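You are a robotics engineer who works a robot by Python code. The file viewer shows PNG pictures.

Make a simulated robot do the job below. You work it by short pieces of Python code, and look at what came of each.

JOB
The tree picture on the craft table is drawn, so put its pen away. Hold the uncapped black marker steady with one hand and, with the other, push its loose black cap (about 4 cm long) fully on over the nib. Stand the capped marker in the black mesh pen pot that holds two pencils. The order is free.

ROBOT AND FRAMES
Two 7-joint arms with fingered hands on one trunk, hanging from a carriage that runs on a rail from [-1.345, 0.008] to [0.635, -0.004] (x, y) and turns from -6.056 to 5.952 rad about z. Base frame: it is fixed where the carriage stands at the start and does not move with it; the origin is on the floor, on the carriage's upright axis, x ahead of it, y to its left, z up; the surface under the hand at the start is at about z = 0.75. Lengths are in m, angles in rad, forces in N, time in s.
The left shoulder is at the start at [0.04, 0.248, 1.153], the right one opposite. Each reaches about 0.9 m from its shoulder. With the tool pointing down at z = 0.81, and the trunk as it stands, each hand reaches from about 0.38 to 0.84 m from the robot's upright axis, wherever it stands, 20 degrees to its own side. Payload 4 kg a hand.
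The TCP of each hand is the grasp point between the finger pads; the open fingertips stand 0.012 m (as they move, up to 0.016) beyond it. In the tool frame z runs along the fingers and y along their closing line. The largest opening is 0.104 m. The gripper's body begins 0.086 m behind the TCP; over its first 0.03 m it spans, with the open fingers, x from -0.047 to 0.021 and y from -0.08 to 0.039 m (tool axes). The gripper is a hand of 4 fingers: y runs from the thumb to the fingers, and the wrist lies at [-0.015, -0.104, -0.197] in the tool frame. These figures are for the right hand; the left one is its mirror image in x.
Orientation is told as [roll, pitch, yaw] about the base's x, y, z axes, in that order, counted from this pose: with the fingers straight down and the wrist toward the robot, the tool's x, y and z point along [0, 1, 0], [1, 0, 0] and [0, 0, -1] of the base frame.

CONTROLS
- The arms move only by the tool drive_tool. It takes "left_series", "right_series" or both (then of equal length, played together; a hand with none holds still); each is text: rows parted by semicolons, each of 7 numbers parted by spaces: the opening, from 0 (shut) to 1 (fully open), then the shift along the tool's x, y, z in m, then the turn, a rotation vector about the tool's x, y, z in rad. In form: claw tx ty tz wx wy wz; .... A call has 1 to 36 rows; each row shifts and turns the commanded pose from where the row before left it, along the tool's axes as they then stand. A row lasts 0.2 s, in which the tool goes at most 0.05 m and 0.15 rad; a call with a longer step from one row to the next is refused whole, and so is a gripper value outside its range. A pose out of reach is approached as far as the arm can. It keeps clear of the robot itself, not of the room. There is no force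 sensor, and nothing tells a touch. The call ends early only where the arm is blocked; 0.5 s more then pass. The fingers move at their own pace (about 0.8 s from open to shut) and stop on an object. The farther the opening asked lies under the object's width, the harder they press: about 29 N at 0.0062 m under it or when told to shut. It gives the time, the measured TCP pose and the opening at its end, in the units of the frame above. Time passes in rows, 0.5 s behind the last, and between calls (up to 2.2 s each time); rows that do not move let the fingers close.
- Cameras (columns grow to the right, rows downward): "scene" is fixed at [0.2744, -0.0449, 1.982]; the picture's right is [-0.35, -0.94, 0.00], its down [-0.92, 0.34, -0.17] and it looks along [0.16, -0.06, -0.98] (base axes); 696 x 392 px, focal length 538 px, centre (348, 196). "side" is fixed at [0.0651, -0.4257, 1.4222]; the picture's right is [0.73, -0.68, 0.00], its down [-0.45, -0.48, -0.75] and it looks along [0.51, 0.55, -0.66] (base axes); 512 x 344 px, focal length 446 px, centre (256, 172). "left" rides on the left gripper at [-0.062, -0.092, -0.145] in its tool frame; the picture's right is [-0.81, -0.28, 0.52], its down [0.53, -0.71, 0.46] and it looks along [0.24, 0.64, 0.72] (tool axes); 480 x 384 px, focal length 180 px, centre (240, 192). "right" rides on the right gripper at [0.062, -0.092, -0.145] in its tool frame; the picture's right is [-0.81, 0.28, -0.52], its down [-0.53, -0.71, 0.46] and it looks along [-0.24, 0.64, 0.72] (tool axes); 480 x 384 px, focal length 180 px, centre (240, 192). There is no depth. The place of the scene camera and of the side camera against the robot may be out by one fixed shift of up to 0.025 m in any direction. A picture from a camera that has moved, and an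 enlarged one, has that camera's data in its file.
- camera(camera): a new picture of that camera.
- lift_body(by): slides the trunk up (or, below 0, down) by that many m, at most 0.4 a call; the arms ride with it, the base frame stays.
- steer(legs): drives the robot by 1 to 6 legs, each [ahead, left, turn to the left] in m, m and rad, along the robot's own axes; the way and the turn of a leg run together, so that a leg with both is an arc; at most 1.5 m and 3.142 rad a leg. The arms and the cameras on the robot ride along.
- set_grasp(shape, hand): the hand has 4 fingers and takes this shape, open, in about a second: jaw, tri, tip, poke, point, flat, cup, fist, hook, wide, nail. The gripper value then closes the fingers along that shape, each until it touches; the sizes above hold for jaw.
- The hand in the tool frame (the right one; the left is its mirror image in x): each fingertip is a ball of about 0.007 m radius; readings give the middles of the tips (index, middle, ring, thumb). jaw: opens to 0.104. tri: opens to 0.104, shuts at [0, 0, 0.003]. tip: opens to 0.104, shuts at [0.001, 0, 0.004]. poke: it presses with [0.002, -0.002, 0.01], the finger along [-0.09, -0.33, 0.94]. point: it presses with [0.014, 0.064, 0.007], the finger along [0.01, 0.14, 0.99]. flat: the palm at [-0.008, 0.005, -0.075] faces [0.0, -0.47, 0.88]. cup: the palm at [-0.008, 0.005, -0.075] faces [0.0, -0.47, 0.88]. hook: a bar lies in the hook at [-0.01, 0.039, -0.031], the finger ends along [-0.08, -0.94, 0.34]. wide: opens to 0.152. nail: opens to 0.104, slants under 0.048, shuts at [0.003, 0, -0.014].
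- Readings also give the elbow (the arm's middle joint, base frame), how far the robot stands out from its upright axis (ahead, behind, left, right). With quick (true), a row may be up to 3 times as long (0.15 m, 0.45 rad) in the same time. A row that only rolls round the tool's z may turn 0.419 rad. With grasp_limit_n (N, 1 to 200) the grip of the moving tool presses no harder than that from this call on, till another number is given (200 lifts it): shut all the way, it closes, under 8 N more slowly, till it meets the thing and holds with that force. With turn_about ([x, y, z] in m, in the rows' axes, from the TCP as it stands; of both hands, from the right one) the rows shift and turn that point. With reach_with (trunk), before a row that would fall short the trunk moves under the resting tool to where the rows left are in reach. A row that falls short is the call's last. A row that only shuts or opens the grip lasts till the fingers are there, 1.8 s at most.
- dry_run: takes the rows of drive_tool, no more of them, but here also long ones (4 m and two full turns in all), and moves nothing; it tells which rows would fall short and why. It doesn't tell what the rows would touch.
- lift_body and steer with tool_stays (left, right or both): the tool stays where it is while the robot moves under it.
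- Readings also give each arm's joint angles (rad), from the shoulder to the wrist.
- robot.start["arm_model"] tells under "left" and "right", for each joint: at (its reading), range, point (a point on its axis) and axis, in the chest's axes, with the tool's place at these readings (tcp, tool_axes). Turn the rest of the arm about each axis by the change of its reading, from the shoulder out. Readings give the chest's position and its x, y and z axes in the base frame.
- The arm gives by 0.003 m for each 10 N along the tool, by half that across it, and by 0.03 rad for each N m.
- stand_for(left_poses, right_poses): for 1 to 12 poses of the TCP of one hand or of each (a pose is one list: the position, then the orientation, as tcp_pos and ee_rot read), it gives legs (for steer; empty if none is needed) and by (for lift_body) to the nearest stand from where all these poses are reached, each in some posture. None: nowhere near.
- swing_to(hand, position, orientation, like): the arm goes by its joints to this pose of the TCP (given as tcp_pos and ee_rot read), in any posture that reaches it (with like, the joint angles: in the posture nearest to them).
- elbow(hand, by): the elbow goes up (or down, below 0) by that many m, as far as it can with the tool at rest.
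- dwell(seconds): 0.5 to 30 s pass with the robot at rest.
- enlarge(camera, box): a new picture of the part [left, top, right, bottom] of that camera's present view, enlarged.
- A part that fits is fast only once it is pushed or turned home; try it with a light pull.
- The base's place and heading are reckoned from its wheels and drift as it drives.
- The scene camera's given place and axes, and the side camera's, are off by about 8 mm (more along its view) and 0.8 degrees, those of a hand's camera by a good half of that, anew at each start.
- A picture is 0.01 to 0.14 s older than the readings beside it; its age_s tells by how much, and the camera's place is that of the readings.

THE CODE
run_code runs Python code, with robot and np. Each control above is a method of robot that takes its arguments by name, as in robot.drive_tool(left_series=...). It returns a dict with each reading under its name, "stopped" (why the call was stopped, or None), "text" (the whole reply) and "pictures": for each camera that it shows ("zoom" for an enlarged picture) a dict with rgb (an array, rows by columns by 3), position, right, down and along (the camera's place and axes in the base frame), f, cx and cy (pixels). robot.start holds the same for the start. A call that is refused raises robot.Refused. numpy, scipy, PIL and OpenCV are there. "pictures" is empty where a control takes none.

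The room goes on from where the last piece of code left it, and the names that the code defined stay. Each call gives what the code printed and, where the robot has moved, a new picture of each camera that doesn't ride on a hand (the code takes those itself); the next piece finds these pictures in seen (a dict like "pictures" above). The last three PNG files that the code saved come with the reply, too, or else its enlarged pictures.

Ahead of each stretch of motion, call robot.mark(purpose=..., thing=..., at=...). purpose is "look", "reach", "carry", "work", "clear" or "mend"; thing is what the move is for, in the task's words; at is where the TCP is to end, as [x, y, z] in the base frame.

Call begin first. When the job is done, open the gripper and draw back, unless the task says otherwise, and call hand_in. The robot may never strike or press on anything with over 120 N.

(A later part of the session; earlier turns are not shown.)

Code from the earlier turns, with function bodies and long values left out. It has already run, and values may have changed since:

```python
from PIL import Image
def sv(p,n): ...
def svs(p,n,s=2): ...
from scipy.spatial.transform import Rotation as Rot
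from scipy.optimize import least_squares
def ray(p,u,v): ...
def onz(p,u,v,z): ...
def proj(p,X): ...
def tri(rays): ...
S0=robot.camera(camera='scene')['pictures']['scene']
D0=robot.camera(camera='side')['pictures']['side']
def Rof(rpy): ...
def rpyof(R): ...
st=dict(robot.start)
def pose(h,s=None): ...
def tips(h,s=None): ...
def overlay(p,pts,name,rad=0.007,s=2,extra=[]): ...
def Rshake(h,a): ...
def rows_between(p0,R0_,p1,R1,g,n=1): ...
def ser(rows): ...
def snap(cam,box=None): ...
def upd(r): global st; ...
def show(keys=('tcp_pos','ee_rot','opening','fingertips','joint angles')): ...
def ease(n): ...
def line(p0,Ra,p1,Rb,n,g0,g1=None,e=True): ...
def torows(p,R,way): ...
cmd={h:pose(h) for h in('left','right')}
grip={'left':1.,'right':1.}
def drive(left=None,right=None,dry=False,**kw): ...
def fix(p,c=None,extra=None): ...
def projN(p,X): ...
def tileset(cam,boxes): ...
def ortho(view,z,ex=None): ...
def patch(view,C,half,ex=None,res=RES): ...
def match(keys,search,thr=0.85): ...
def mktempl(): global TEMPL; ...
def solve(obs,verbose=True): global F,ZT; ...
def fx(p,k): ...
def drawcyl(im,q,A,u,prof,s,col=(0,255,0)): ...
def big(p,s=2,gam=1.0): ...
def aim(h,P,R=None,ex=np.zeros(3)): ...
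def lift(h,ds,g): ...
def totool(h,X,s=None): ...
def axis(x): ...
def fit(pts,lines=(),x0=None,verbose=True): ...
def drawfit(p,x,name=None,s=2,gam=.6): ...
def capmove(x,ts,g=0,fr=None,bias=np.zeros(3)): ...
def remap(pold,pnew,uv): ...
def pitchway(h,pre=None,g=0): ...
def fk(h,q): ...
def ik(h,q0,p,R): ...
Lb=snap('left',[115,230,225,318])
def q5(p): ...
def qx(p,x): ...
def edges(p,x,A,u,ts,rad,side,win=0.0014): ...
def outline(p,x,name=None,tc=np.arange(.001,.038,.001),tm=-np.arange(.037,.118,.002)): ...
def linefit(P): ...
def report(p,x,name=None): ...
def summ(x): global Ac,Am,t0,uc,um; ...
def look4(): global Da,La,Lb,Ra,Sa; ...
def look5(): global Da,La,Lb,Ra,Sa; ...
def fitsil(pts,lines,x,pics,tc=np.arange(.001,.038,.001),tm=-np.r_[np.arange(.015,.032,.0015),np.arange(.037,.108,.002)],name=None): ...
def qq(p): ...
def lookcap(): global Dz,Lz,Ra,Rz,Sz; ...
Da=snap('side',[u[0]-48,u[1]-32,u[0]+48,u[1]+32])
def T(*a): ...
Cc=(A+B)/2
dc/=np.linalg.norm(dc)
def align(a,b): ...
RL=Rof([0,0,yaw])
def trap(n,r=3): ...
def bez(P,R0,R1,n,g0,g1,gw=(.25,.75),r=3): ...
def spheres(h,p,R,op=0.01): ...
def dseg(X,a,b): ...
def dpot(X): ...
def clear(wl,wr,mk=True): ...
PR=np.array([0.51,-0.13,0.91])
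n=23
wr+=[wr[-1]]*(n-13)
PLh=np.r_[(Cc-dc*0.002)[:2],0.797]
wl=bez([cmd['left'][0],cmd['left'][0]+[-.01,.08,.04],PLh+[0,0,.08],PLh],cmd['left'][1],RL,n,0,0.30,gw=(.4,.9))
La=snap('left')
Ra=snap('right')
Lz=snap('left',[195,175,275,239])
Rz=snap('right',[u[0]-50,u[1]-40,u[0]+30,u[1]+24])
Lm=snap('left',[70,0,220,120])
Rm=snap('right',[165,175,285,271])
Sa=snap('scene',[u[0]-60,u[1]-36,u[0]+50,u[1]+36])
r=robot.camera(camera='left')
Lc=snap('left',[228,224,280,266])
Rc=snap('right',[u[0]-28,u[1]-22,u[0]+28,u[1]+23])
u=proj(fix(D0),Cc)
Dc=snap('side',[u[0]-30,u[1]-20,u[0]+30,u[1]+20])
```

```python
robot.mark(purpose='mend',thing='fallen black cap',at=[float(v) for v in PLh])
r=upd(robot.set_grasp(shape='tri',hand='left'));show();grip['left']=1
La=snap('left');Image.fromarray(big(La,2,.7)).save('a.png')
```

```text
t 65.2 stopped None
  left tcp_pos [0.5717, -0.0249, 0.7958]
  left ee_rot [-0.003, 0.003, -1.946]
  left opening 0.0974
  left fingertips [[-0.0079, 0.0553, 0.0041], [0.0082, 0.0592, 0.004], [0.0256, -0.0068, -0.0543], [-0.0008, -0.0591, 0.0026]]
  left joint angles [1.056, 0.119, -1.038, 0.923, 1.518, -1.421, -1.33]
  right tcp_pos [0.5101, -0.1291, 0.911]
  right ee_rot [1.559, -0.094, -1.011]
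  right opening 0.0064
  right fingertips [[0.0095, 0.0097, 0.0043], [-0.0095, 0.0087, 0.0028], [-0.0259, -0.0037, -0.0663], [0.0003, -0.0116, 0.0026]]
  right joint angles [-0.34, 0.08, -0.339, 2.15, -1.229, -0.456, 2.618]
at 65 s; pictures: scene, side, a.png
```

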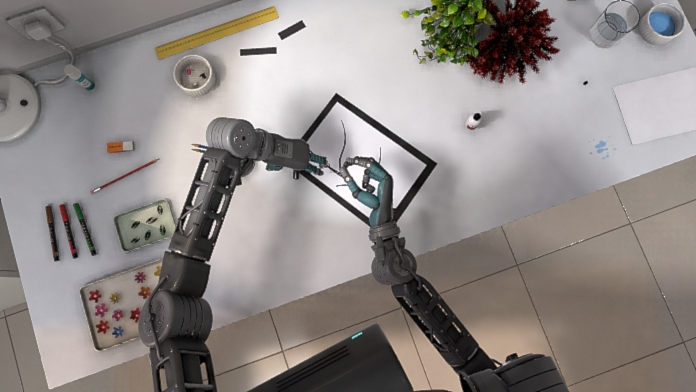

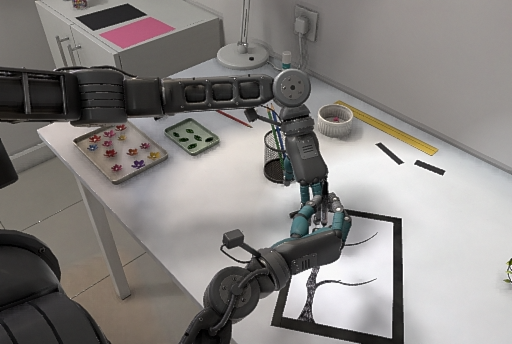

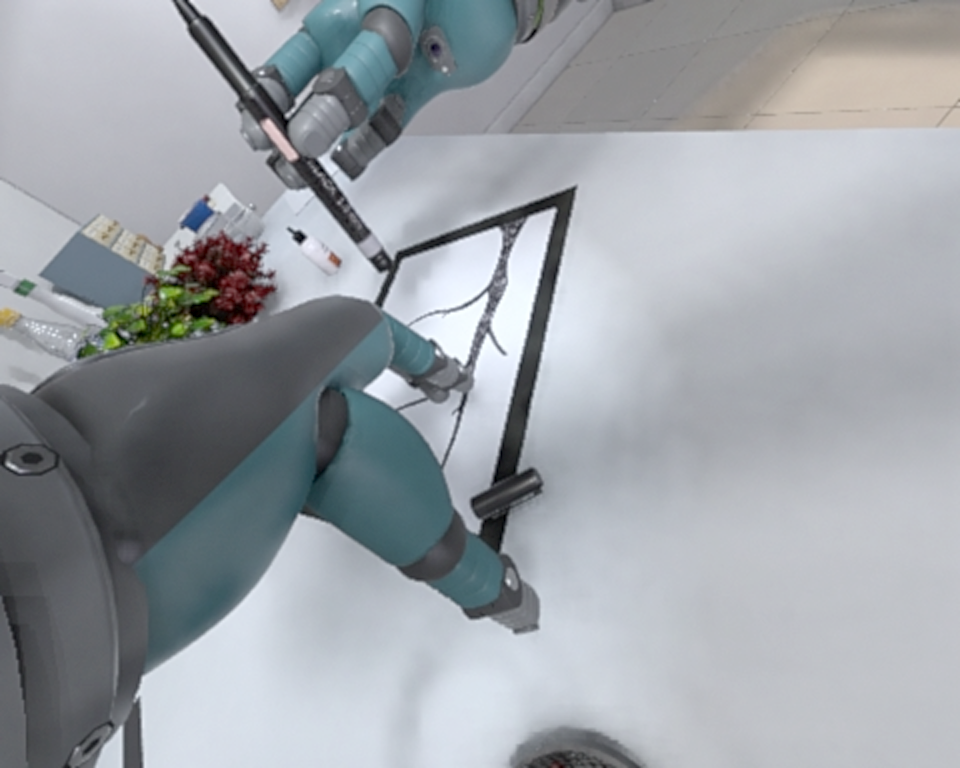

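```python
Lm2=snap('left',[70,0,220,150]);Rm2=snap('right',[185,175,305,271])
Image.fromarray(np.hstack([big(Lm2,2,.6),big(Rm2,2,.6)])).save('b.png');print(Lm2['rgb'].shape)
u=proj(fix(S0),PR);Sa2=snap('scene',[u[0]-60,u[1]-36,u[0]+50,u[1]+36]);Image.fromarray(big(Sa2,2,.6)).save('c.png')
B,e=T((Lc,762,258),(Rc,1507-960,667));print('closed end',B,e)
A,e=T((Lc,181,562),(Rc,1386-960,124));print('mouth',A,e,np.linalg.norm(A-B))
print(onz(fix(Lc),762/2,258/2,.7578),onz(fix(Lc),181/2,562/2,.7585))
print('side',onz(fix(Dc),364/2,381/2,.7578),'scene',onz(fix(Sa),187/2,526/2,.7578))
```

```text
(384, 480, 3)
closed end [ 0.5553 -0.019   0.7554] [0. 0.]
mouth [ 0.594  -0.0347  0.7572] [0.0003 0.0003] 0.04172659539308864
[ 0.5552 -0.0177  0.7578] [ 0.5938 -0.0342  0.7585]
side [ 0.5556 -0.0188  0.7578] scene [ 0.5558 -0.0186  0.7578]
at 68 s; pictures: b.png, c.png
```

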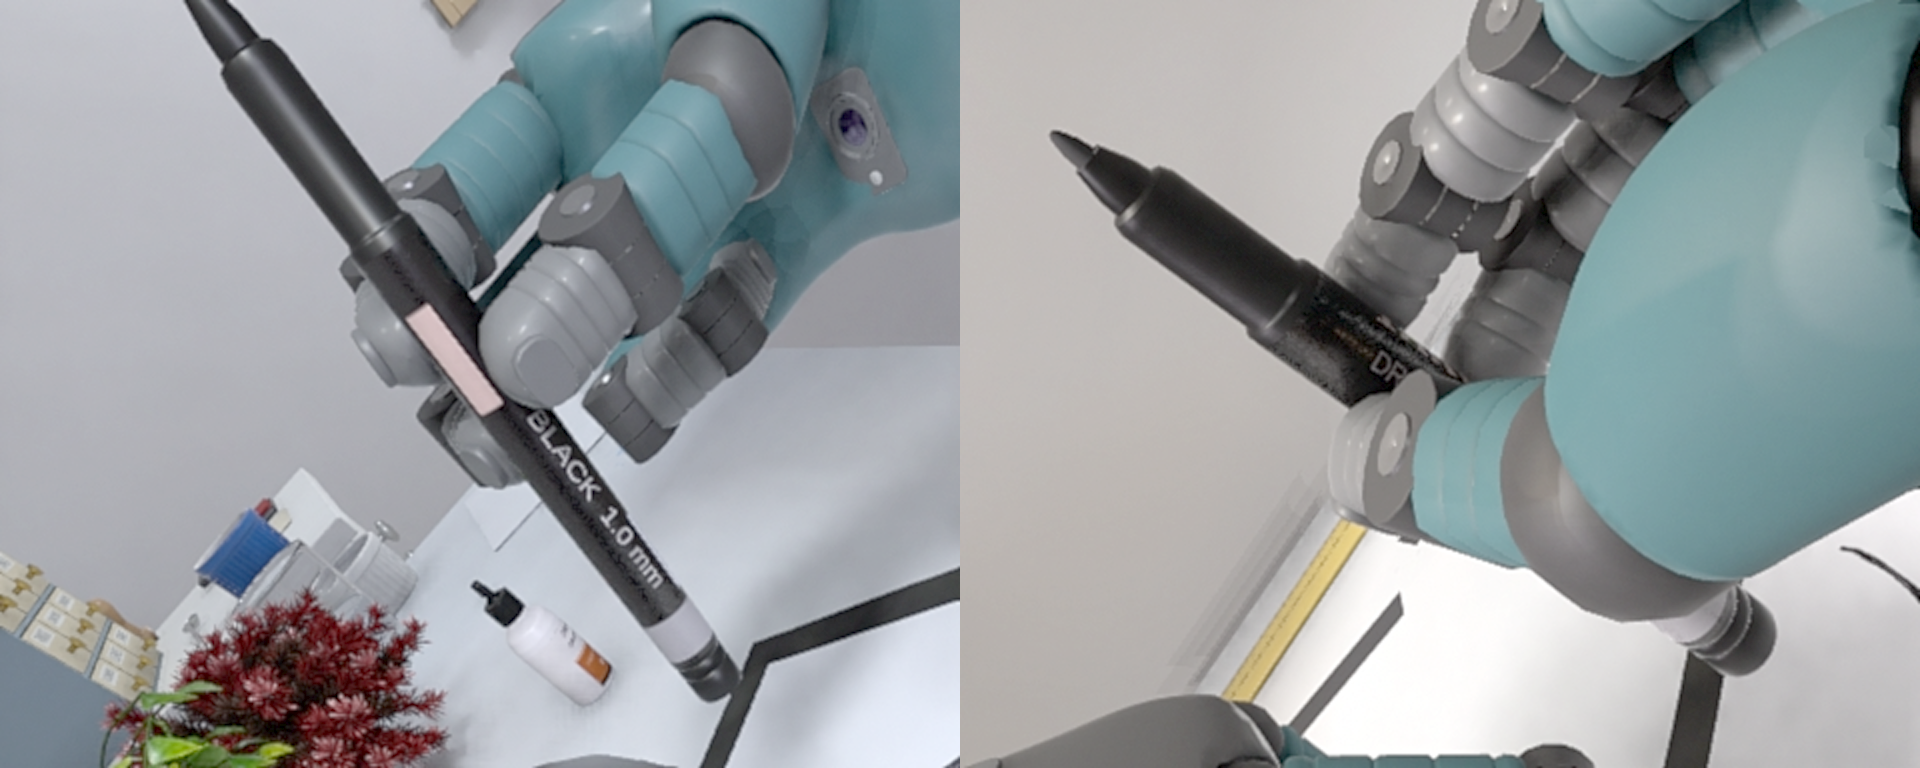

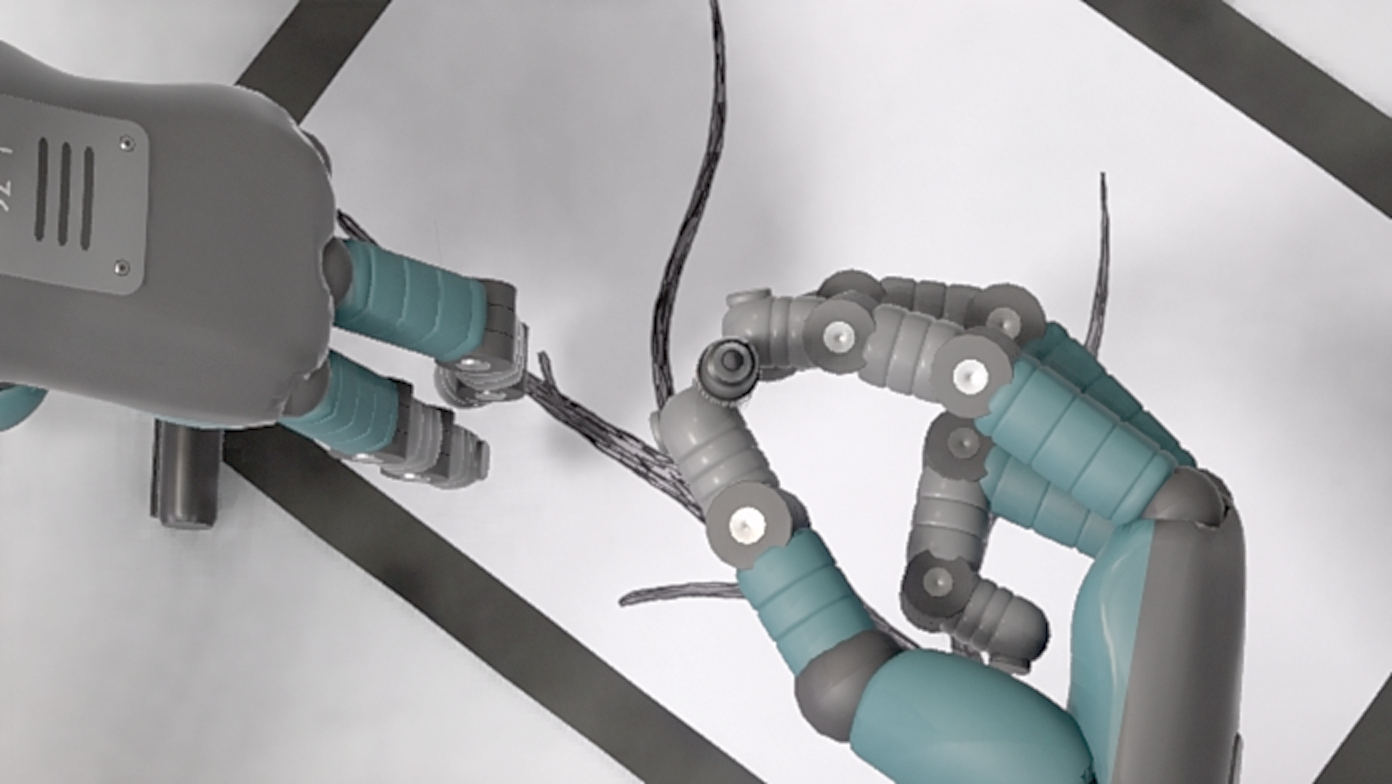

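```python
nk,e=T((Lm2,254,64),(Rm2,1143-960,195));tail,e2=T((Lm2,717,683),(Rm2,1752-960,652));um=(nk-tail)/np.linalg.norm(nk-tail)
print(nk,e,tail,e2,um,totool('right',nk),totool('right',tail))
Bc=np.array([0.5555,-0.0186,.7578]);Ac_=np.array([0.5936,-0.0345,.7578]);Cc=(Ac_+Bc)/2;dc=(Ac_-Bc)/np.linalg.norm(Ac_-Bc)
RL=Rof([0,0,np.arctan2(-dc[0],dc[1])]);Pg=np.r_[(Cc-dc*.002)[:2],.7635]
p1,_=aim('left',Pg)
wl=line(*cmd['left'],p1,RL,6,1,0.27);wl=[(p,R,g) for (p,R,_),g in zip(wl,[.7,.45,.27,.27,.27,.27])]
wr=[(cmd['right'][0],cmd['right'][1],0)]*6
robot.mark(purpose='mend',thing='fallen black cap',at=[float(v) for v in Pg])
r=drive(left=wl,right=wr,grasp_limit_n=15);show();print(tips('left'))
Lc=snap('left',[200,185,280,249]);u=proj(fix(snap('right')),Cc);Rc=snap('right',[u[0]-45,u[1]-36,u[0]+35,u[1]+28])
Image.fromarray(np.hstack([big(Lc,2,.6),big(Rc,2,.6)])).save('a.png')
```

```text
[ 0.5059 -0.1281  0.9549] [0.0008 0.0008] [ 0.5216 -0.1284  0.8471] [0.0019 0.0019] [-0.1446  0.0026  0.9895] [ 0.0439  0.001  -0.0036] [-0.064  -0.0005  0.0109]
left pos [ 0.5712 -0.0256  0.7636] err [ 0.      0.0017 -0.0011] roterr [0.0038 0.0039 0.0042] open 0.0272
right pos [ 0.5101 -0.1291  0.911 ] err [0.0001 0.0009 0.001 ] roterr [0.0065 0.0024 0.0018] open 0.0069
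t 70.0 stopped None
t 70.0 stopped None
  left tcp_pos [0.5712, -0.0256, 0.7636]
  left ee_rot [-0.005, 0.002, -1.962]
  left opening 0.0272
  left fingertips [[-0.0076, 0.0207, 0.004], [0.0091, 0.0205, 0.0042], [0.0252, -0.0066, -0.0566], [-0.0005, -0.0208, 0.0031]]
  left joint angles [1.031, 0.084, -1.044, 0.834, 1.506, -1.395, -1.414]
  right tcp_pos [0.5101, -0.1291, 0.911]
  right ee_rot [1.56, -0.092, -1.01]
  right opening 0.0069
  right fingertips [[0.0075, 0.0091, 0.0044], [-0.0093, 0.0099, 0.0037], [-0.0259, -0.0037, -0.0663], [-0.0004, -0.0117, 0.0029]]
  right joint angles [-0.34, 0.08, -0.339, 2.15, -1.229, -0.456, 2.618]
[[ 0.5563 -0.0418  0.7596]
 [ 0.5718 -0.048   0.7593]
 [ 0.5972 -0.0293  0.8201]
 [ 0.5787 -0.0062  0.7605]]
at 70 s; pictures: scene, side, a.png
```

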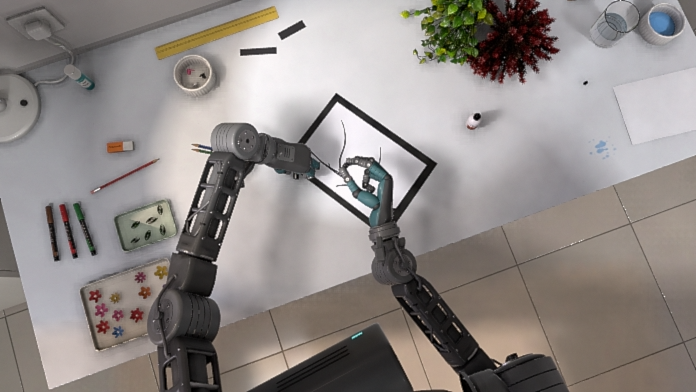

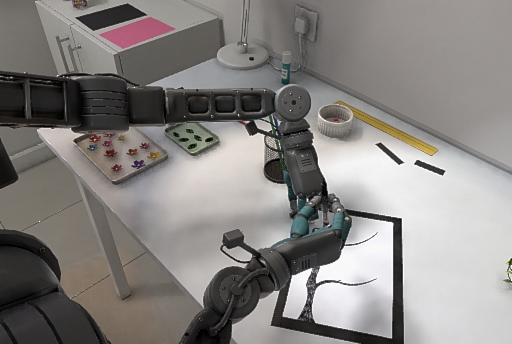

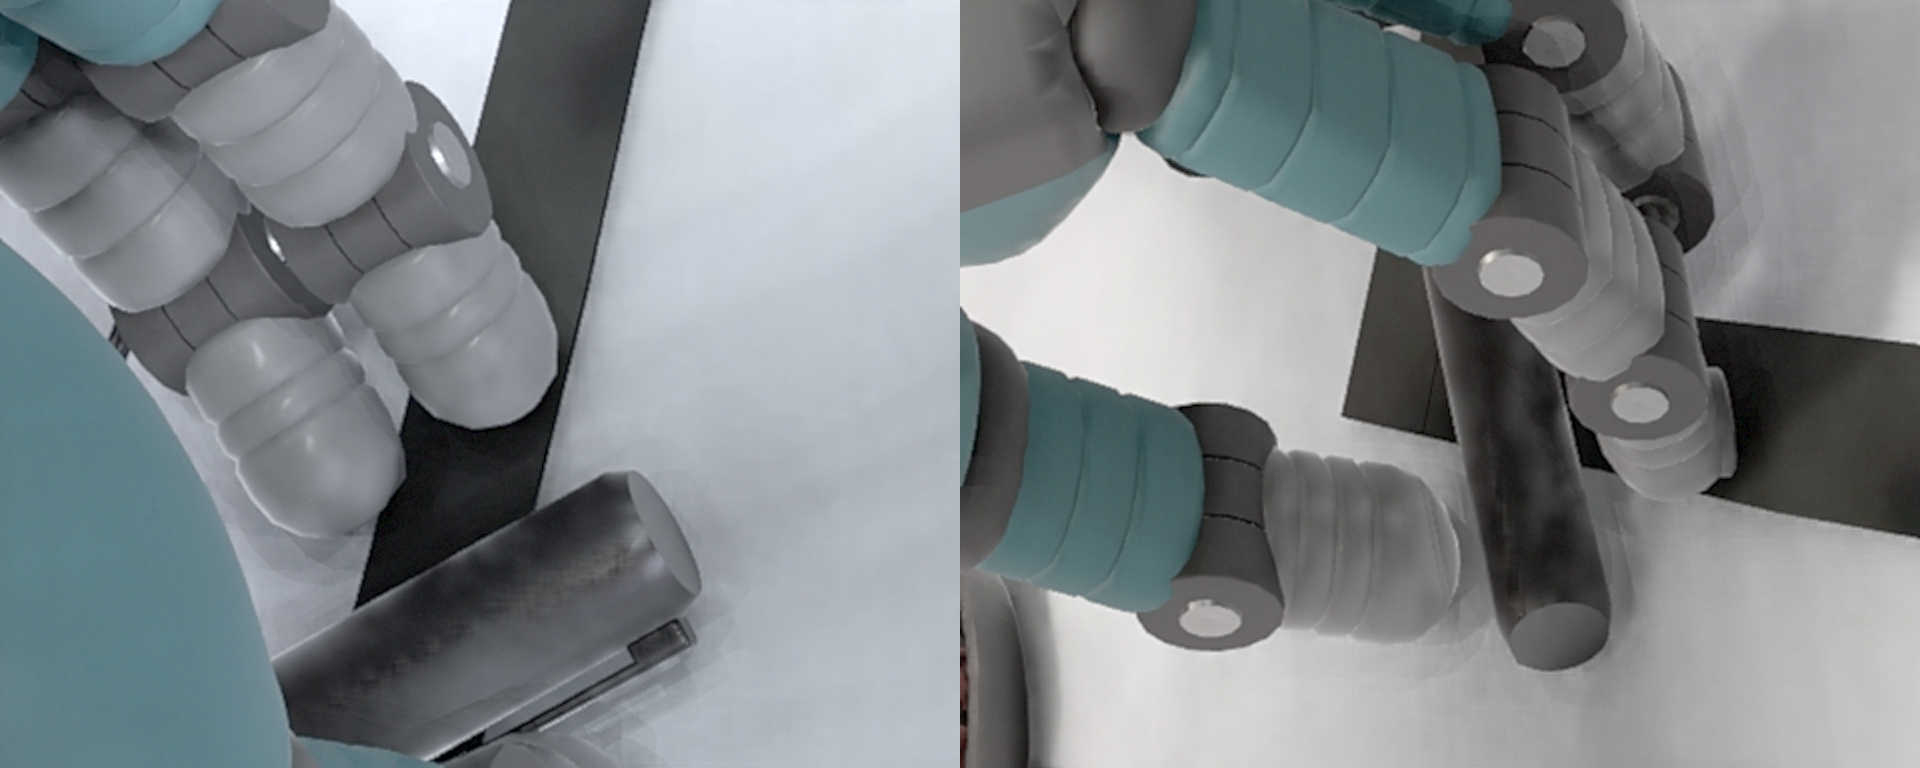

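```python
p0,R0_=cmd['left'];p1=p0+[0,0,-.0016]
robot.mark(purpose='mend',thing='fallen black cap',at=[0.5712,-0.0256,0.762])
r=drive(left=[(p1,R0_,.24),(p1,R0_,0)],grasp_limit_n=15);show();print(tips('left'))
Lc=snap('left',[200,185,280,249]);u=proj(fix(snap('right')),Cc);Rc=snap('right',[u[0]-45,u[1]-36,u[0]+35,u[1]+28])
Image.fromarray(np.hstack([big(Lc,2,.6),big(Rc,2,.6)])).save('a.png')
Lm2=snap('left',[40,0,190,120]);Rm2=snap('right',[185,175,305,271])
Image.fromarray(np.hstack([big(Lm2,2,.6),big(Rm2,2,.6)])).save('b.png')
```

```text
left pos [ 0.5702 -0.0256  0.764 ] err [-0.001   0.0017  0.0009] roterr [0.0011 0.0028 0.0061] open 0.0093
t 71.5 stopped None
t 71.5 stopped None
  left tcp_pos [0.5702, -0.0256, 0.764]
  left ee_rot [-0.003, 0.0, -1.96]
  left opening 0.0093
  left fingertips [[-0.0092, 0.0112, 0.0034], [0.0078, 0.0102, 0.0038], [0.0245, -0.0072, -0.0573], [0.0, -0.0124, 0.0027]]
  left joint angles [1.03, 0.082, -1.044, 0.831, 1.506, -1.395, -1.417]
  right tcp_pos [0.5102, -0.1291, 0.911]
  right ee_rot [1.561, -0.095, -1.01]
  right opening 0.0069
  right fingertips [[0.0075, 0.0091, 0.0044], [-0.0093, 0.0099, 0.0037], [-0.0259, -0.0037, -0.0663], [-0.0004, -0.0117, 0.0029]]
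  right joint angles [-0.34, 0.08, -0.339, 2.15, -1.229, -0.456, 2.618]
[[ 0.5574 -0.0325  0.7606]
 [ 0.5735 -0.038   0.7602]
 [ 0.5958 -0.0283  0.8212]
 [ 0.5749 -0.0141  0.7613]]
at 71 s; pictures: scene, side, a.png, b.png
```

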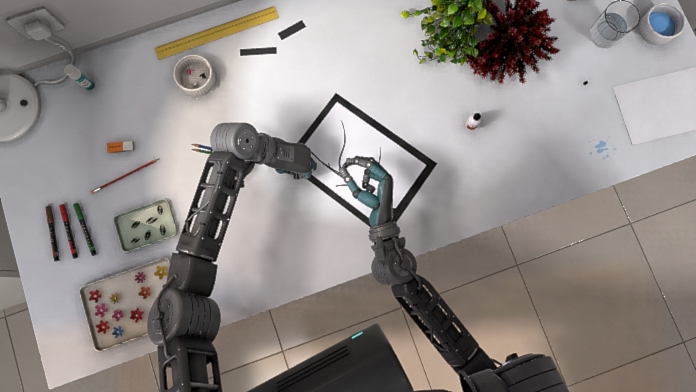

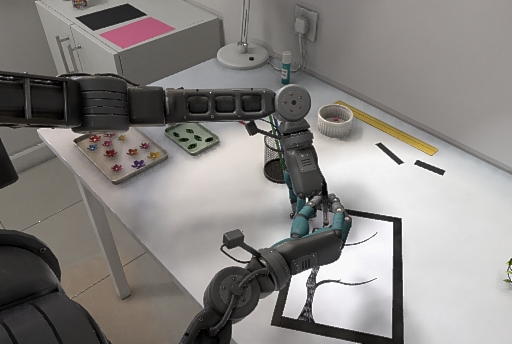

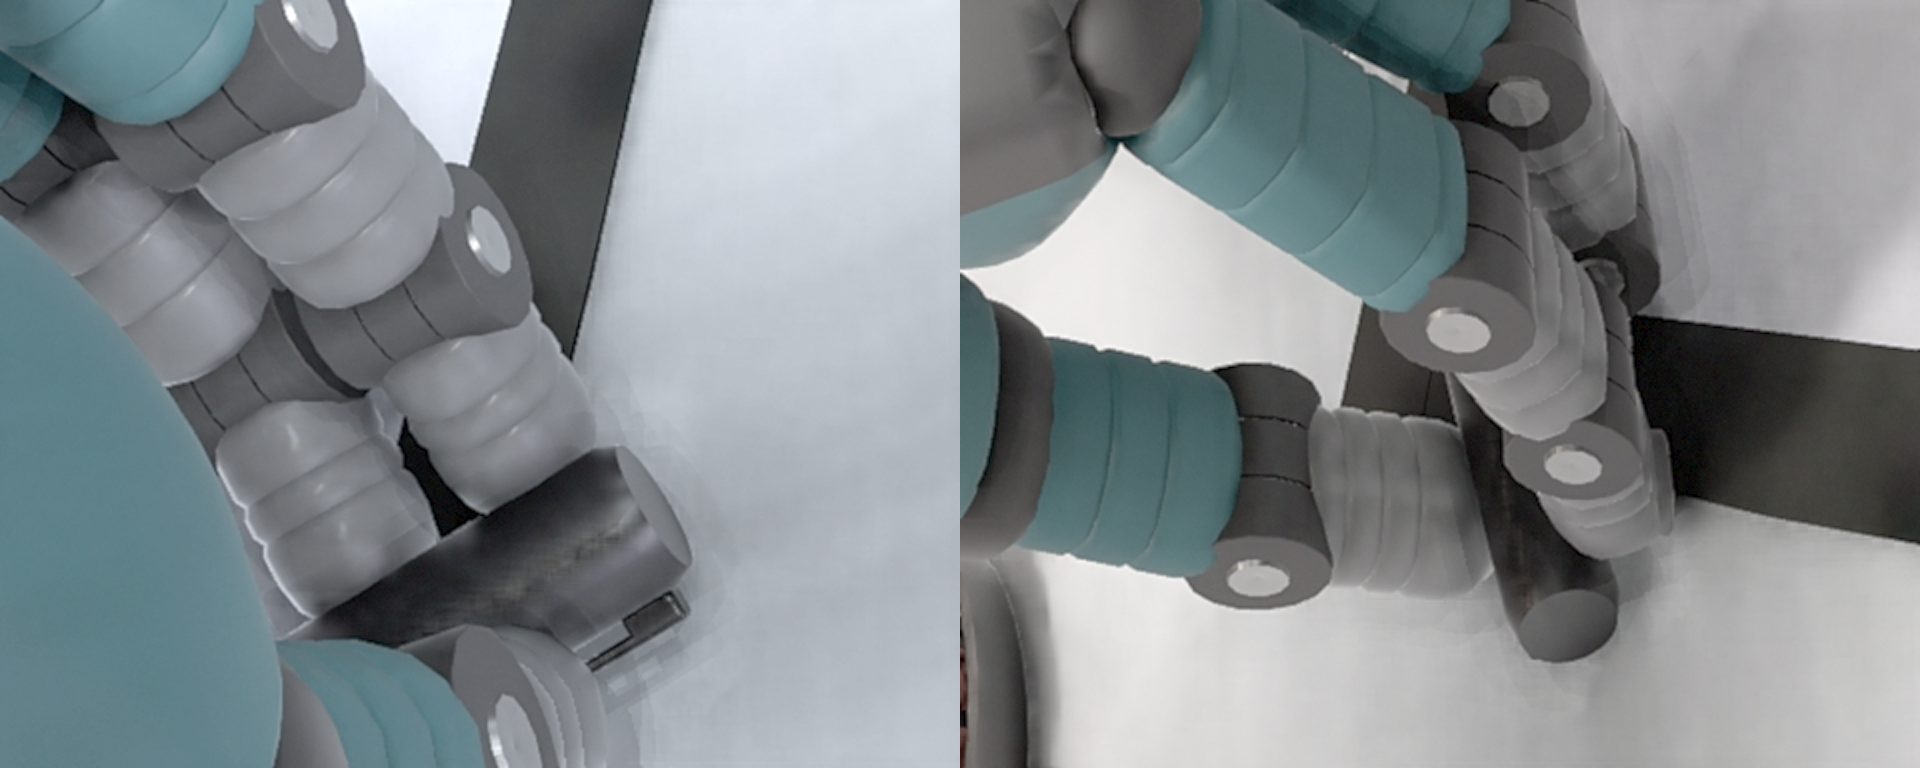

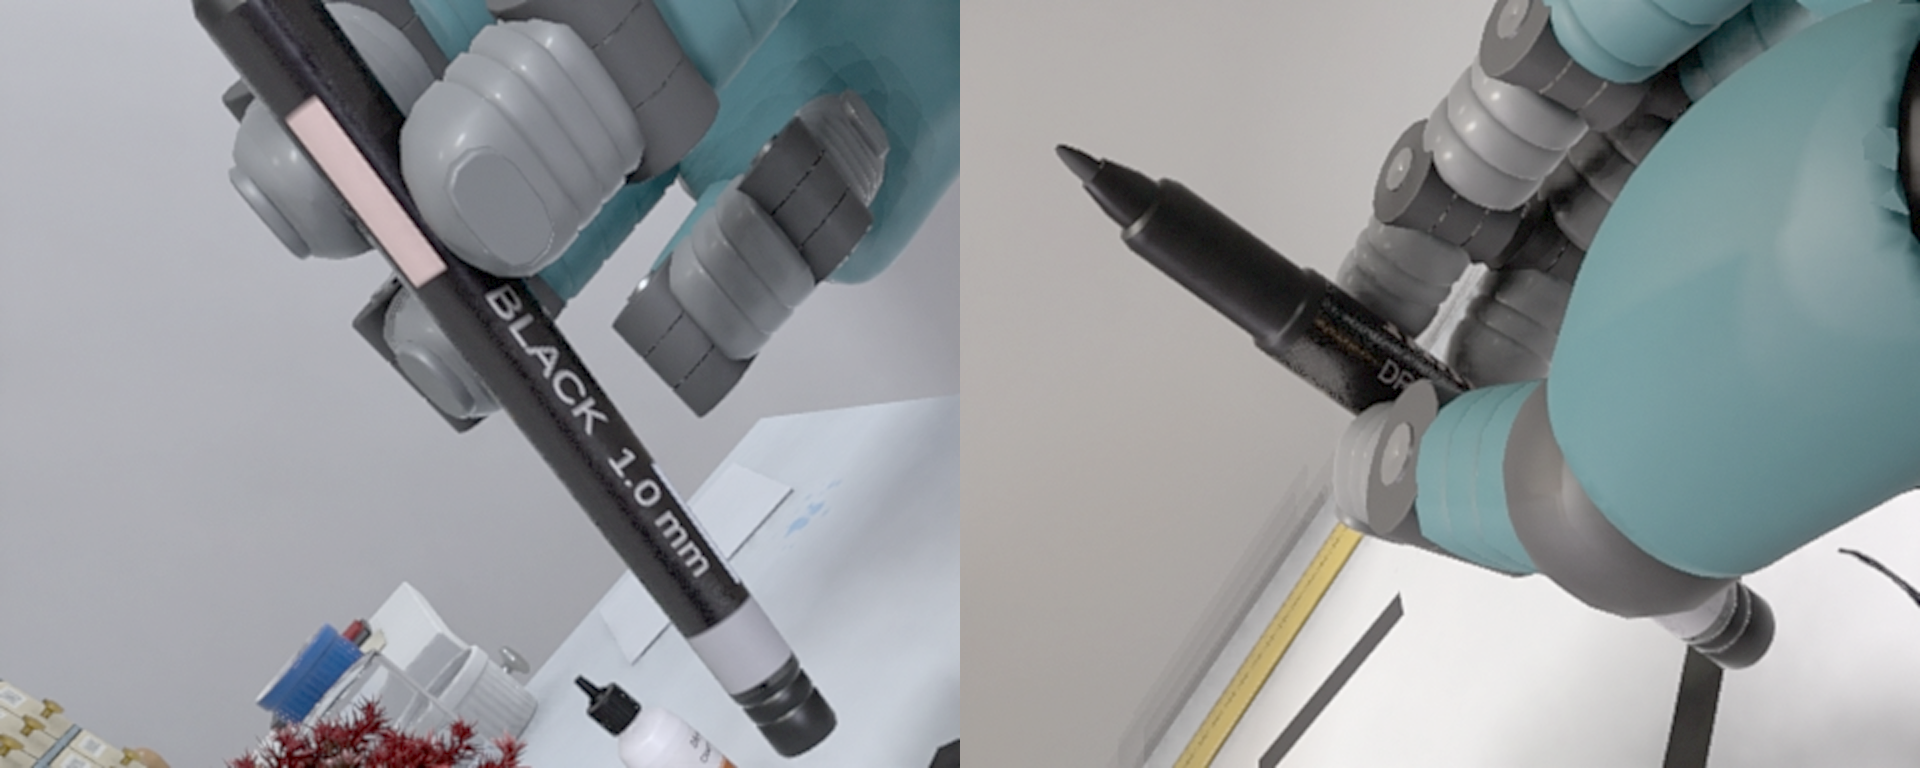

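```python
B,e=T((Lc,655,507),(Rc,1568-960,625));print('closed end',B,e,totool('left',B))
u=proj(fix(S0),PR+[0,0,.03]);Sa2=snap('scene',[u[0]-20,u[1]-12,u[0]+20,u[1]+12]);Image.fromarray(big(Sa2,2,.6)).save('c.png')
u=proj(fix(D0),PR);Da2=snap('side',[u[0]-62,u[1]-42,u[0]+62,u[1]+42]);Image.fromarray(big(Da2,2,.55)).save('b.png')
tail,e2=T((Lm2,806,735),(Rm2,1750-960,645));print(tail,e2,totool('right',tail))
```

```text
closed end [ 0.5562 -0.0202  0.7545] [0.0002 0.0002] [-0.0149  0.0003  0.0095]
[ 0.5256 -0.1288  0.8449] [0.0014 0.0014] [-0.0664  0.0016  0.0138]
at 71 s; pictures: c.png, b.png
```

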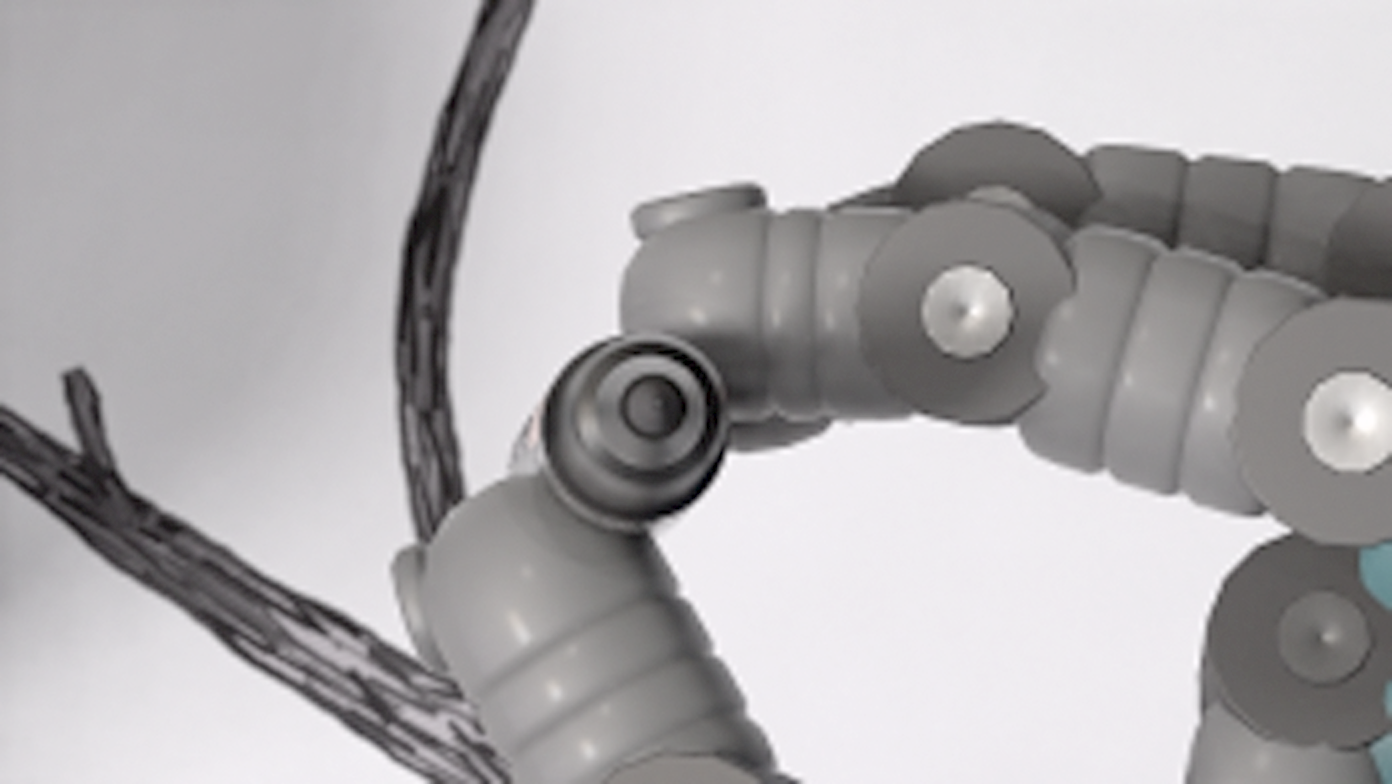

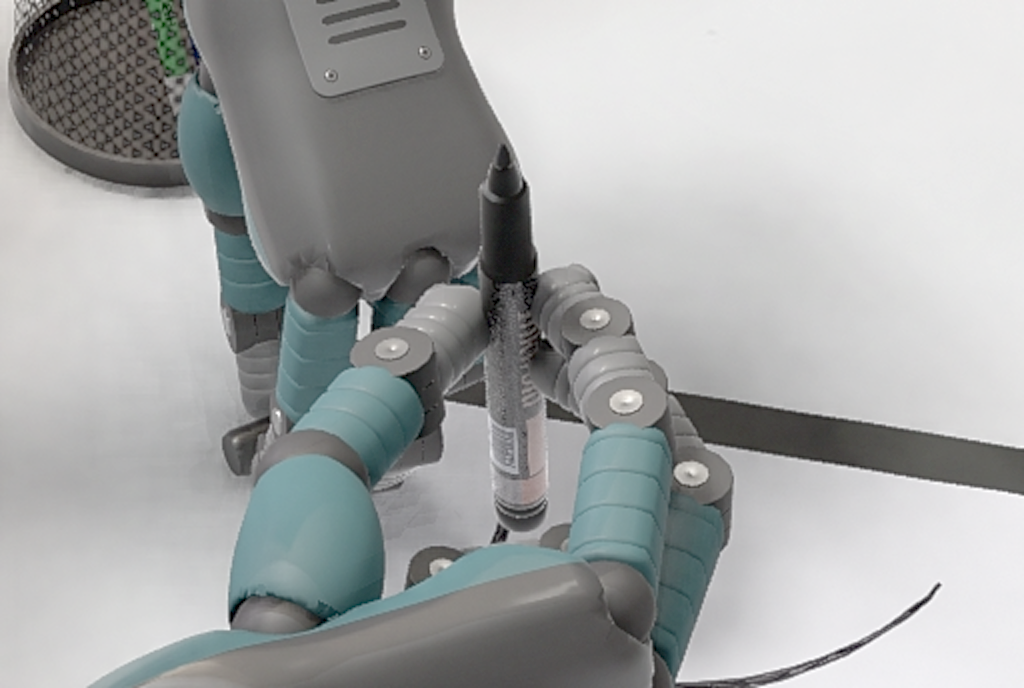

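```python
ptsM=[(Rm2,'m',0,(1057-960,147),.0002),(Rm2,'m',-.0128,(1150-960,208),.0004),(Rm2,'m',-.1195,(1752-960,645),.001),
 (Sa2,'m',0,(660,403),.0002),(Sa2,'m',-.0047,(655,406),.0002),(Sa2,'m',-.034,(635,431),.0002),
 (Da2,'m',0,(503,144),.0003),(Da2,'m',-.0128,(504,190),.0004),(Da2,'m',-.1195,(522,516),.001),(Lm2,'m',-.1195,(806,735),.001)]
lnM=[(Rm2,'m',(1287-960,308),.0002),(Da2,'m',(509,270),.0003),(Da2,'m',(520,490),.0002),(Lm2,'m',(742,650),.0003),(Lm2,'m',(270,20),.0006)]
dummy=[(Lc,'c',.041,(655,507),.001),(Rc,'c',.041,(608,625),.001),(Lc,'c',.0,(655,507),1),(Rc,'c',.0,(608,625),1)]
def fitm(pts,lines,x0):
    cams=['left','right','side','scene']
    def res(x):
        r=[];A,u=axis(x[:5]);sh={c:x[5+3*i:8+3*i] for i,c in enumerate(cams)}
        for p,o,t,uv,s in pts:
            q=fix(p,extra=np.r_[0,0,0,sh[p['cam']]]);X=A+u*t
            r+=list((proj(q,X)-np.array(uv)/2)*((X-q['position'])@q['along'])/q['f']/s)
        for p,o,uv,s in lines:
            q=fix(p,extra=np.r_[0,0,0,sh[p['cam']]]);O_,d=ray(q,uv[0]/2,uv[1]/2);n=np.cross(d,u);r.append((O_-A)@n/np.linalg.norm(n)/s)
        return np.r_[r,x[5:]/0.0015]
    s=least_squares(res,np.r_[x0,np.zeros(12)],x_scale=1e-3);print(s.fun.round(1));return s.x
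xm=fitm(ptsM,lnM,[.503,-.129,.966,-.18,0]);Am,um=axis(xm[:5]);print(Am,um,xm[5:].round(4))
mt=pose('right')[1].T@um;c_=totool('right',Am-xm[8:11]);mc=c_-mt*c_[0]/mt[0];print(mt,mc,c_)
o,d=ray(fix(Lc),655/2,507/2);ol=totool('left',o);dl=pose('left')[1].T@d
for z in(.003,.005,.007,.009): print(ol+dl*(z-ol[2])/dl[2])
def Lmate(a,t,um=um):
    R=align(np.array([0,0,1.]),um)@Rshake('left',np.radians(a));return Am+um*t-R@np.array([.025,-.0007,.0045]),R
for a in(-65,-75,-85,-95,-105):
    p,R=Lmate(a,-.034);print(a,p,np.linalg.norm(Rot.from_matrix(R@cmd['left'][1].T).as_rotvec()));clear([(p,R,0)],[(*cmd['right'],0)])
```

```text
[ 0.5 -0.2 -0.3  0.8 -1.1 -1.9 -0.7  0.1 -0.1  0.3  0.9 -0.4  0.   0.9  0.6 -0.6 -0.3 -1.2 -0.1 -0.5  0.3 -0.1  0.3 -0.5  0.9 -1.  -0.1  0.6  1.7  0.4 -0.
 -0.1 -0.  -0.4 -0.6 -0.3 -0.1]
[ 0.5033 -0.126   0.9651] [-0.1775  0.0228  0.9839] [-0.0015 -0.0001  0.0009  0.0026  0.0006 -0.0001 -0.0002 -0.     -0.0007 -0.0009 -0.0004 -0.0002]
[ 0.9888 -0.0199 -0.1479] [ 0.     -0.0009  0.0009] [ 0.0545 -0.002  -0.0073]
[-0.0169 -0.0033  0.003 ]
[-0.0162 -0.0022  0.005 ]
[-0.0156 -0.0011  0.007 ]
[-0.015   0.0001  0.009 ]
-65 [ 0.5036 -0.1219  0.9559] 2.5485699269224753
0 hands 0.018 marker -0.005 | L pot 0.162 pencil 0.212 table 0.100 | R pot 0.214 pencil 0.254 table 0.080
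-75 [ 0.5044 -0.1217  0.956 ] 2.420555371136132
0 hands 0.017 marker -0.005 | L pot 0.150 pencil 0.201 table 0.104 | R pot 0.214 pencil 0.254 table 0.080
-85 [ 0.5052 -0.1217  0.9562] 2.2952615084137635
0 hands 0.017 marker -0.005 | L pot 0.141 pencil 0.193 table 0.109 | R pot 0.214 pencil 0.254 table 0.080
-95 [ 0.506  -0.1218  0.9563] 2.1733906664041895
0 hands 0.016 marker -0.004 | L pot 0.134 pencil 0.182 table 0.115 | R pot 0.214 pencil 0.254 table 0.080
-105 [ 0.5067 -0.1221  0.9564] 2.0557609399646273
0 hands 0.015 marker -0.004 | L pot 0.108 pencil 0.148 table 0.121 | R pot 0.214 pencil 0.254 table 0.080
at 71 s; pictures: none, as the robot has not moved
```

```python
def Lmate(a,t):
    R=align(np.array([0,0,1.]),um)@Rshake('left',np.radians(a));return Am+um*t-R@np.array([.025,-.0003,.0055]),R
p,R=Lmate(-88,.009);p0,R0_=cmd['left']
pa=p0+[0,0,.022]
wl=[(p0+[0,0,.006],R0_,0),(pa,R0_,0)]+bez([pa,pa+[0,0,.13],p+[.03,.06,.075],p],R0_,R,18,0,0,r=3)
clear(wl,[(*cmd['right'],0)]*len(wl))
rows=np.array(torows(*cmd['left'],wl));print(np.linalg.norm(rows[:,1:4],axis=1).max(),np.linalg.norm(rows[:,4:],axis=1).max())
for w in wl[-6:]: print(w[0]+w[1]@np.array([.025,0,.0055])-Am)
print(drive(left=wl,dry=True)['text'])
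ql=np.array(st['left_joint angles'])
for i,w in enumerate(wl):
    ql,e1=ik('left',ql,*w[:2])
    if i%3==1: print(i,ql.round(2),round(e1,3),fk('left',ql)[2][3].round(3))
```

```text
0 hands 0.082 marker 0.066 | L pot 0.037 pencil 0.065 table 0.007 | R pot 0.214 pencil 0.254 table 0.080
1 hands 0.076 marker 0.063 | L pot 0.044 pencil 0.075 table 0.023 | R pot 0.214 pencil 0.254 table 0.080
2 hands 0.076 marker 0.063 | L pot 0.044 pencil 0.072 table 0.031 | R pot 0.214 pencil 0.254 table 0.080
3 hands 0.072 marker 0.067 | L pot 0.046 pencil 0.069 table 0.047 | R pot 0.214 pencil 0.254 table 0.080
4 hands 0.067 marker 0.072 | L pot 0.056 pencil 0.067 table 0.070 | R pot 0.214 pencil 0.254 table 0.080
5 hands 0.070 marker 0.078 | L pot 0.070 pencil 0.067 table 0.094 | R pot 0.214 pencil 0.254 table 0.080
6 hands 0.072 marker 0.080 | L pot 0.085 pencil 0.070 table 0.118 | R pot 0.214 pencil 0.254 table 0.080
7 hands 0.068 marker 0.077 | L pot 0.102 pencil 0.075 table 0.141 | R pot 0.214 pencil 0.254 table 0.080
8 hands 0.067 marker 0.073 | L pot 0.119 pencil 0.080 table 0.163 | R pot 0.214 pencil 0.254 table 0.080
9 hands 0.072 marker 0.069 | L pot 0.131 pencil 0.087 table 0.183 | R pot 0.214 pencil 0.254 table 0.080
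10 hands 0.080 marker 0.065 | L pot 0.136 pencil 0.094 table 0.202 | R pot 0.214 pencil 0.254 table 0.080
11 hands 0.083 marker 0.063 | L pot 0.139 pencil 0.103 table 0.218 | R pot 0.214 pencil 0.254 table 0.080
12 hands 0.086 marker 0.063 | L pot 0.141 pencil 0.114 table 0.220 | R pot 0.214 pencil 0.254 table 0.080
13 hands 0.090 marker 0.058 | L pot 0.143 pencil 0.127 table 0.215 | R pot 0.214 pencil 0.254 table 0.080
14 hands 0.091 marker 0.054 | L pot 0.147 pencil 0.143 table 0.207 | R pot 0.214 pencil 0.254 table 0.080
15 hands 0.088 marker 0.049 | L pot 0.153 pencil 0.161 table 0.197 | R pot 0.214 pencil 0.254 table 0.080
16 hands 0.082 marker 0.042 | L pot 0.160 pencil 0.182 table 0.185 | R pot 0.214 pencil 0.254 table 0.080
17 hands 0.072 marker 0.032 | L pot 0.168 pencil 0.205 table 0.170 | R pot 0.214 pencil 0.254 table 0.080
18 hands 0.063 marker 0.022 | L pot 0.167 pencil 0.216 table 0.159 | R pot 0.214 pencil 0.254 table 0.080
19 hands 0.058 marker 0.017 | L pot 0.167 pencil 0.218 table 0.153 | R pot 0.214 pencil 0.254 table 0.080
0.024997745353057058 0.1411441295914265
[0.0298 0.0441 0.0272]
[0.0218 0.0344 0.0291]
[0.0138 0.0238 0.027 ]
[0.0061 0.0124 0.0204]
[0.0011 0.0044 0.0133]
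[-0.0013  0.0002  0.0089]
every row is in reach
left fingertips at the last pose, as now bent (base frame): [[0.507, -0.123, 1.008], [0.509, -0.123, 0.991], [0.494, -0.063, 0.97], [0.486, -0.123, 0.995]]
1 [ 1.05  0.1  -1.04  0.89  1.51 -1.42 -1.38] 0.0 [0.33  0.255 1.004]
4 [ 1.03  0.15 -0.92  0.93  1.64 -1.44 -1.2 ] 0.0 [0.329 0.271 1.003]
7 [ 0.95  0.23 -0.77  1.1   1.79 -1.37 -0.87] 0.0 [0.314 0.301 0.985]
10 [ 0.8   0.3  -0.66  1.36  1.87 -1.14 -0.5 ] 0.0 [0.284 0.326 0.952]
13 [ 0.63  0.35 -0.62  1.64  1.81 -0.8  -0.11] 0.0 [0.243 0.342 0.915]
16 [ 0.43  0.33 -0.66  1.86  1.42 -0.43  0.44] 0.0 [0.193 0.336 0.879]
19 [ 0.16  0.08 -0.55  1.93  0.94 -0.42  0.75] 0.0 [0.116 0.257 0.836]
at 71 s; pictures: scene, side
```

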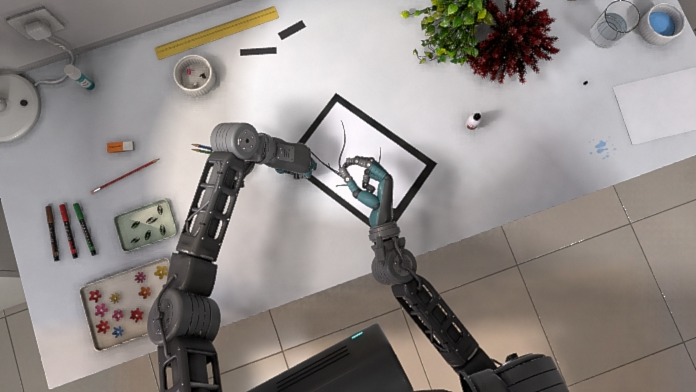

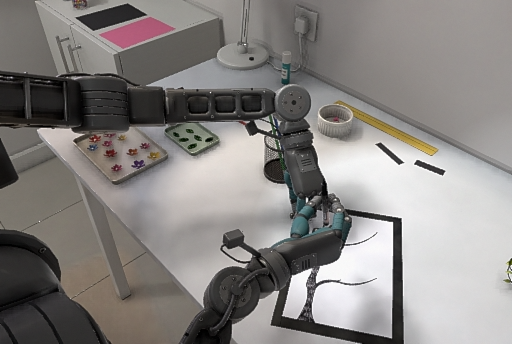

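```python
robot.mark(purpose='carry',thing='black cap',at=[float(v) for v in p])
r=drive(left=wl,grasp_limit_n=12);show()
def look6(dt=0.005):
    global Ra,La,Lb,Sa,Da
    m=Am+um*dt
    u=proj(fix(snap('right')),m);Ra=snap('right',[u[0]-55,u[1]-44,u[0]+55,u[1]+44])
    La=snap('left',[205,195,285,259]);u=proj(fix(snap('left')),Am-um*.03);Lb=snap('left',[u[0]-60,u[1]-48,u[0]+60,u[1]+48])
    u=proj(fix(S0),m);Sa=snap('scene',[u[0]-24,u[1]-14,u[0]+24,u[1]+13])
    u=proj(fix(D0),m);Da=snap('side',[u[0]-42,u[1]-28,u[0]+42,u[1]+28])
    Image.fromarray(np.hstack([big(Ra,2,.55),big(La,2,.55)])).save('a.png');Image.fromarray(big(Sa,2,.55)).save('b.png');Image.fromarray(np.hstack([np.pad(big(Da,2,.55),((0,80),(0,0),(0,0))),big(Lb,2,.55)])).save('c.png')
look6(.012)
```

```text
left pos [ 0.5002 -0.1205  0.997 ] err [ 0.0028 -0.0007 -0.0014] roterr [0.005  0.0028 0.0004] open 0.0074
t 75.9 stopped None
t 75.9 stopped None
  left tcp_pos [0.5002, -0.1205, 0.997]
  left ee_rot [-1.595, -0.175, 0.037]
  left opening 0.0074
  left fingertips [[-0.0093, 0.0094, 0.004], [0.0087, 0.0091, 0.0034], [0.0254, -0.0032, -0.0662], [0.0004, -0.0101, 0.0018]]
  left joint angles [0.227, 0.169, -0.627, 1.918, 0.857, -0.34, 0.929]
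  right tcp_pos [0.5099, -0.1295, 0.911]
  right ee_rot [1.559, -0.094, -1.009]
  right opening 0.0071
  right fingertips [[0.0098, 0.0086, 0.0028], [-0.0102, 0.0102, 0.0023], [-0.0259, -0.0037, -0.0663], [-0.0006, -0.0118, 0.0029]]
  right joint angles [-0.339, 0.082, -0.339, 2.15, -1.227, -0.456, 2.616]
at 76 s; pictures: scene, side, a.png, b.png, c.png
```

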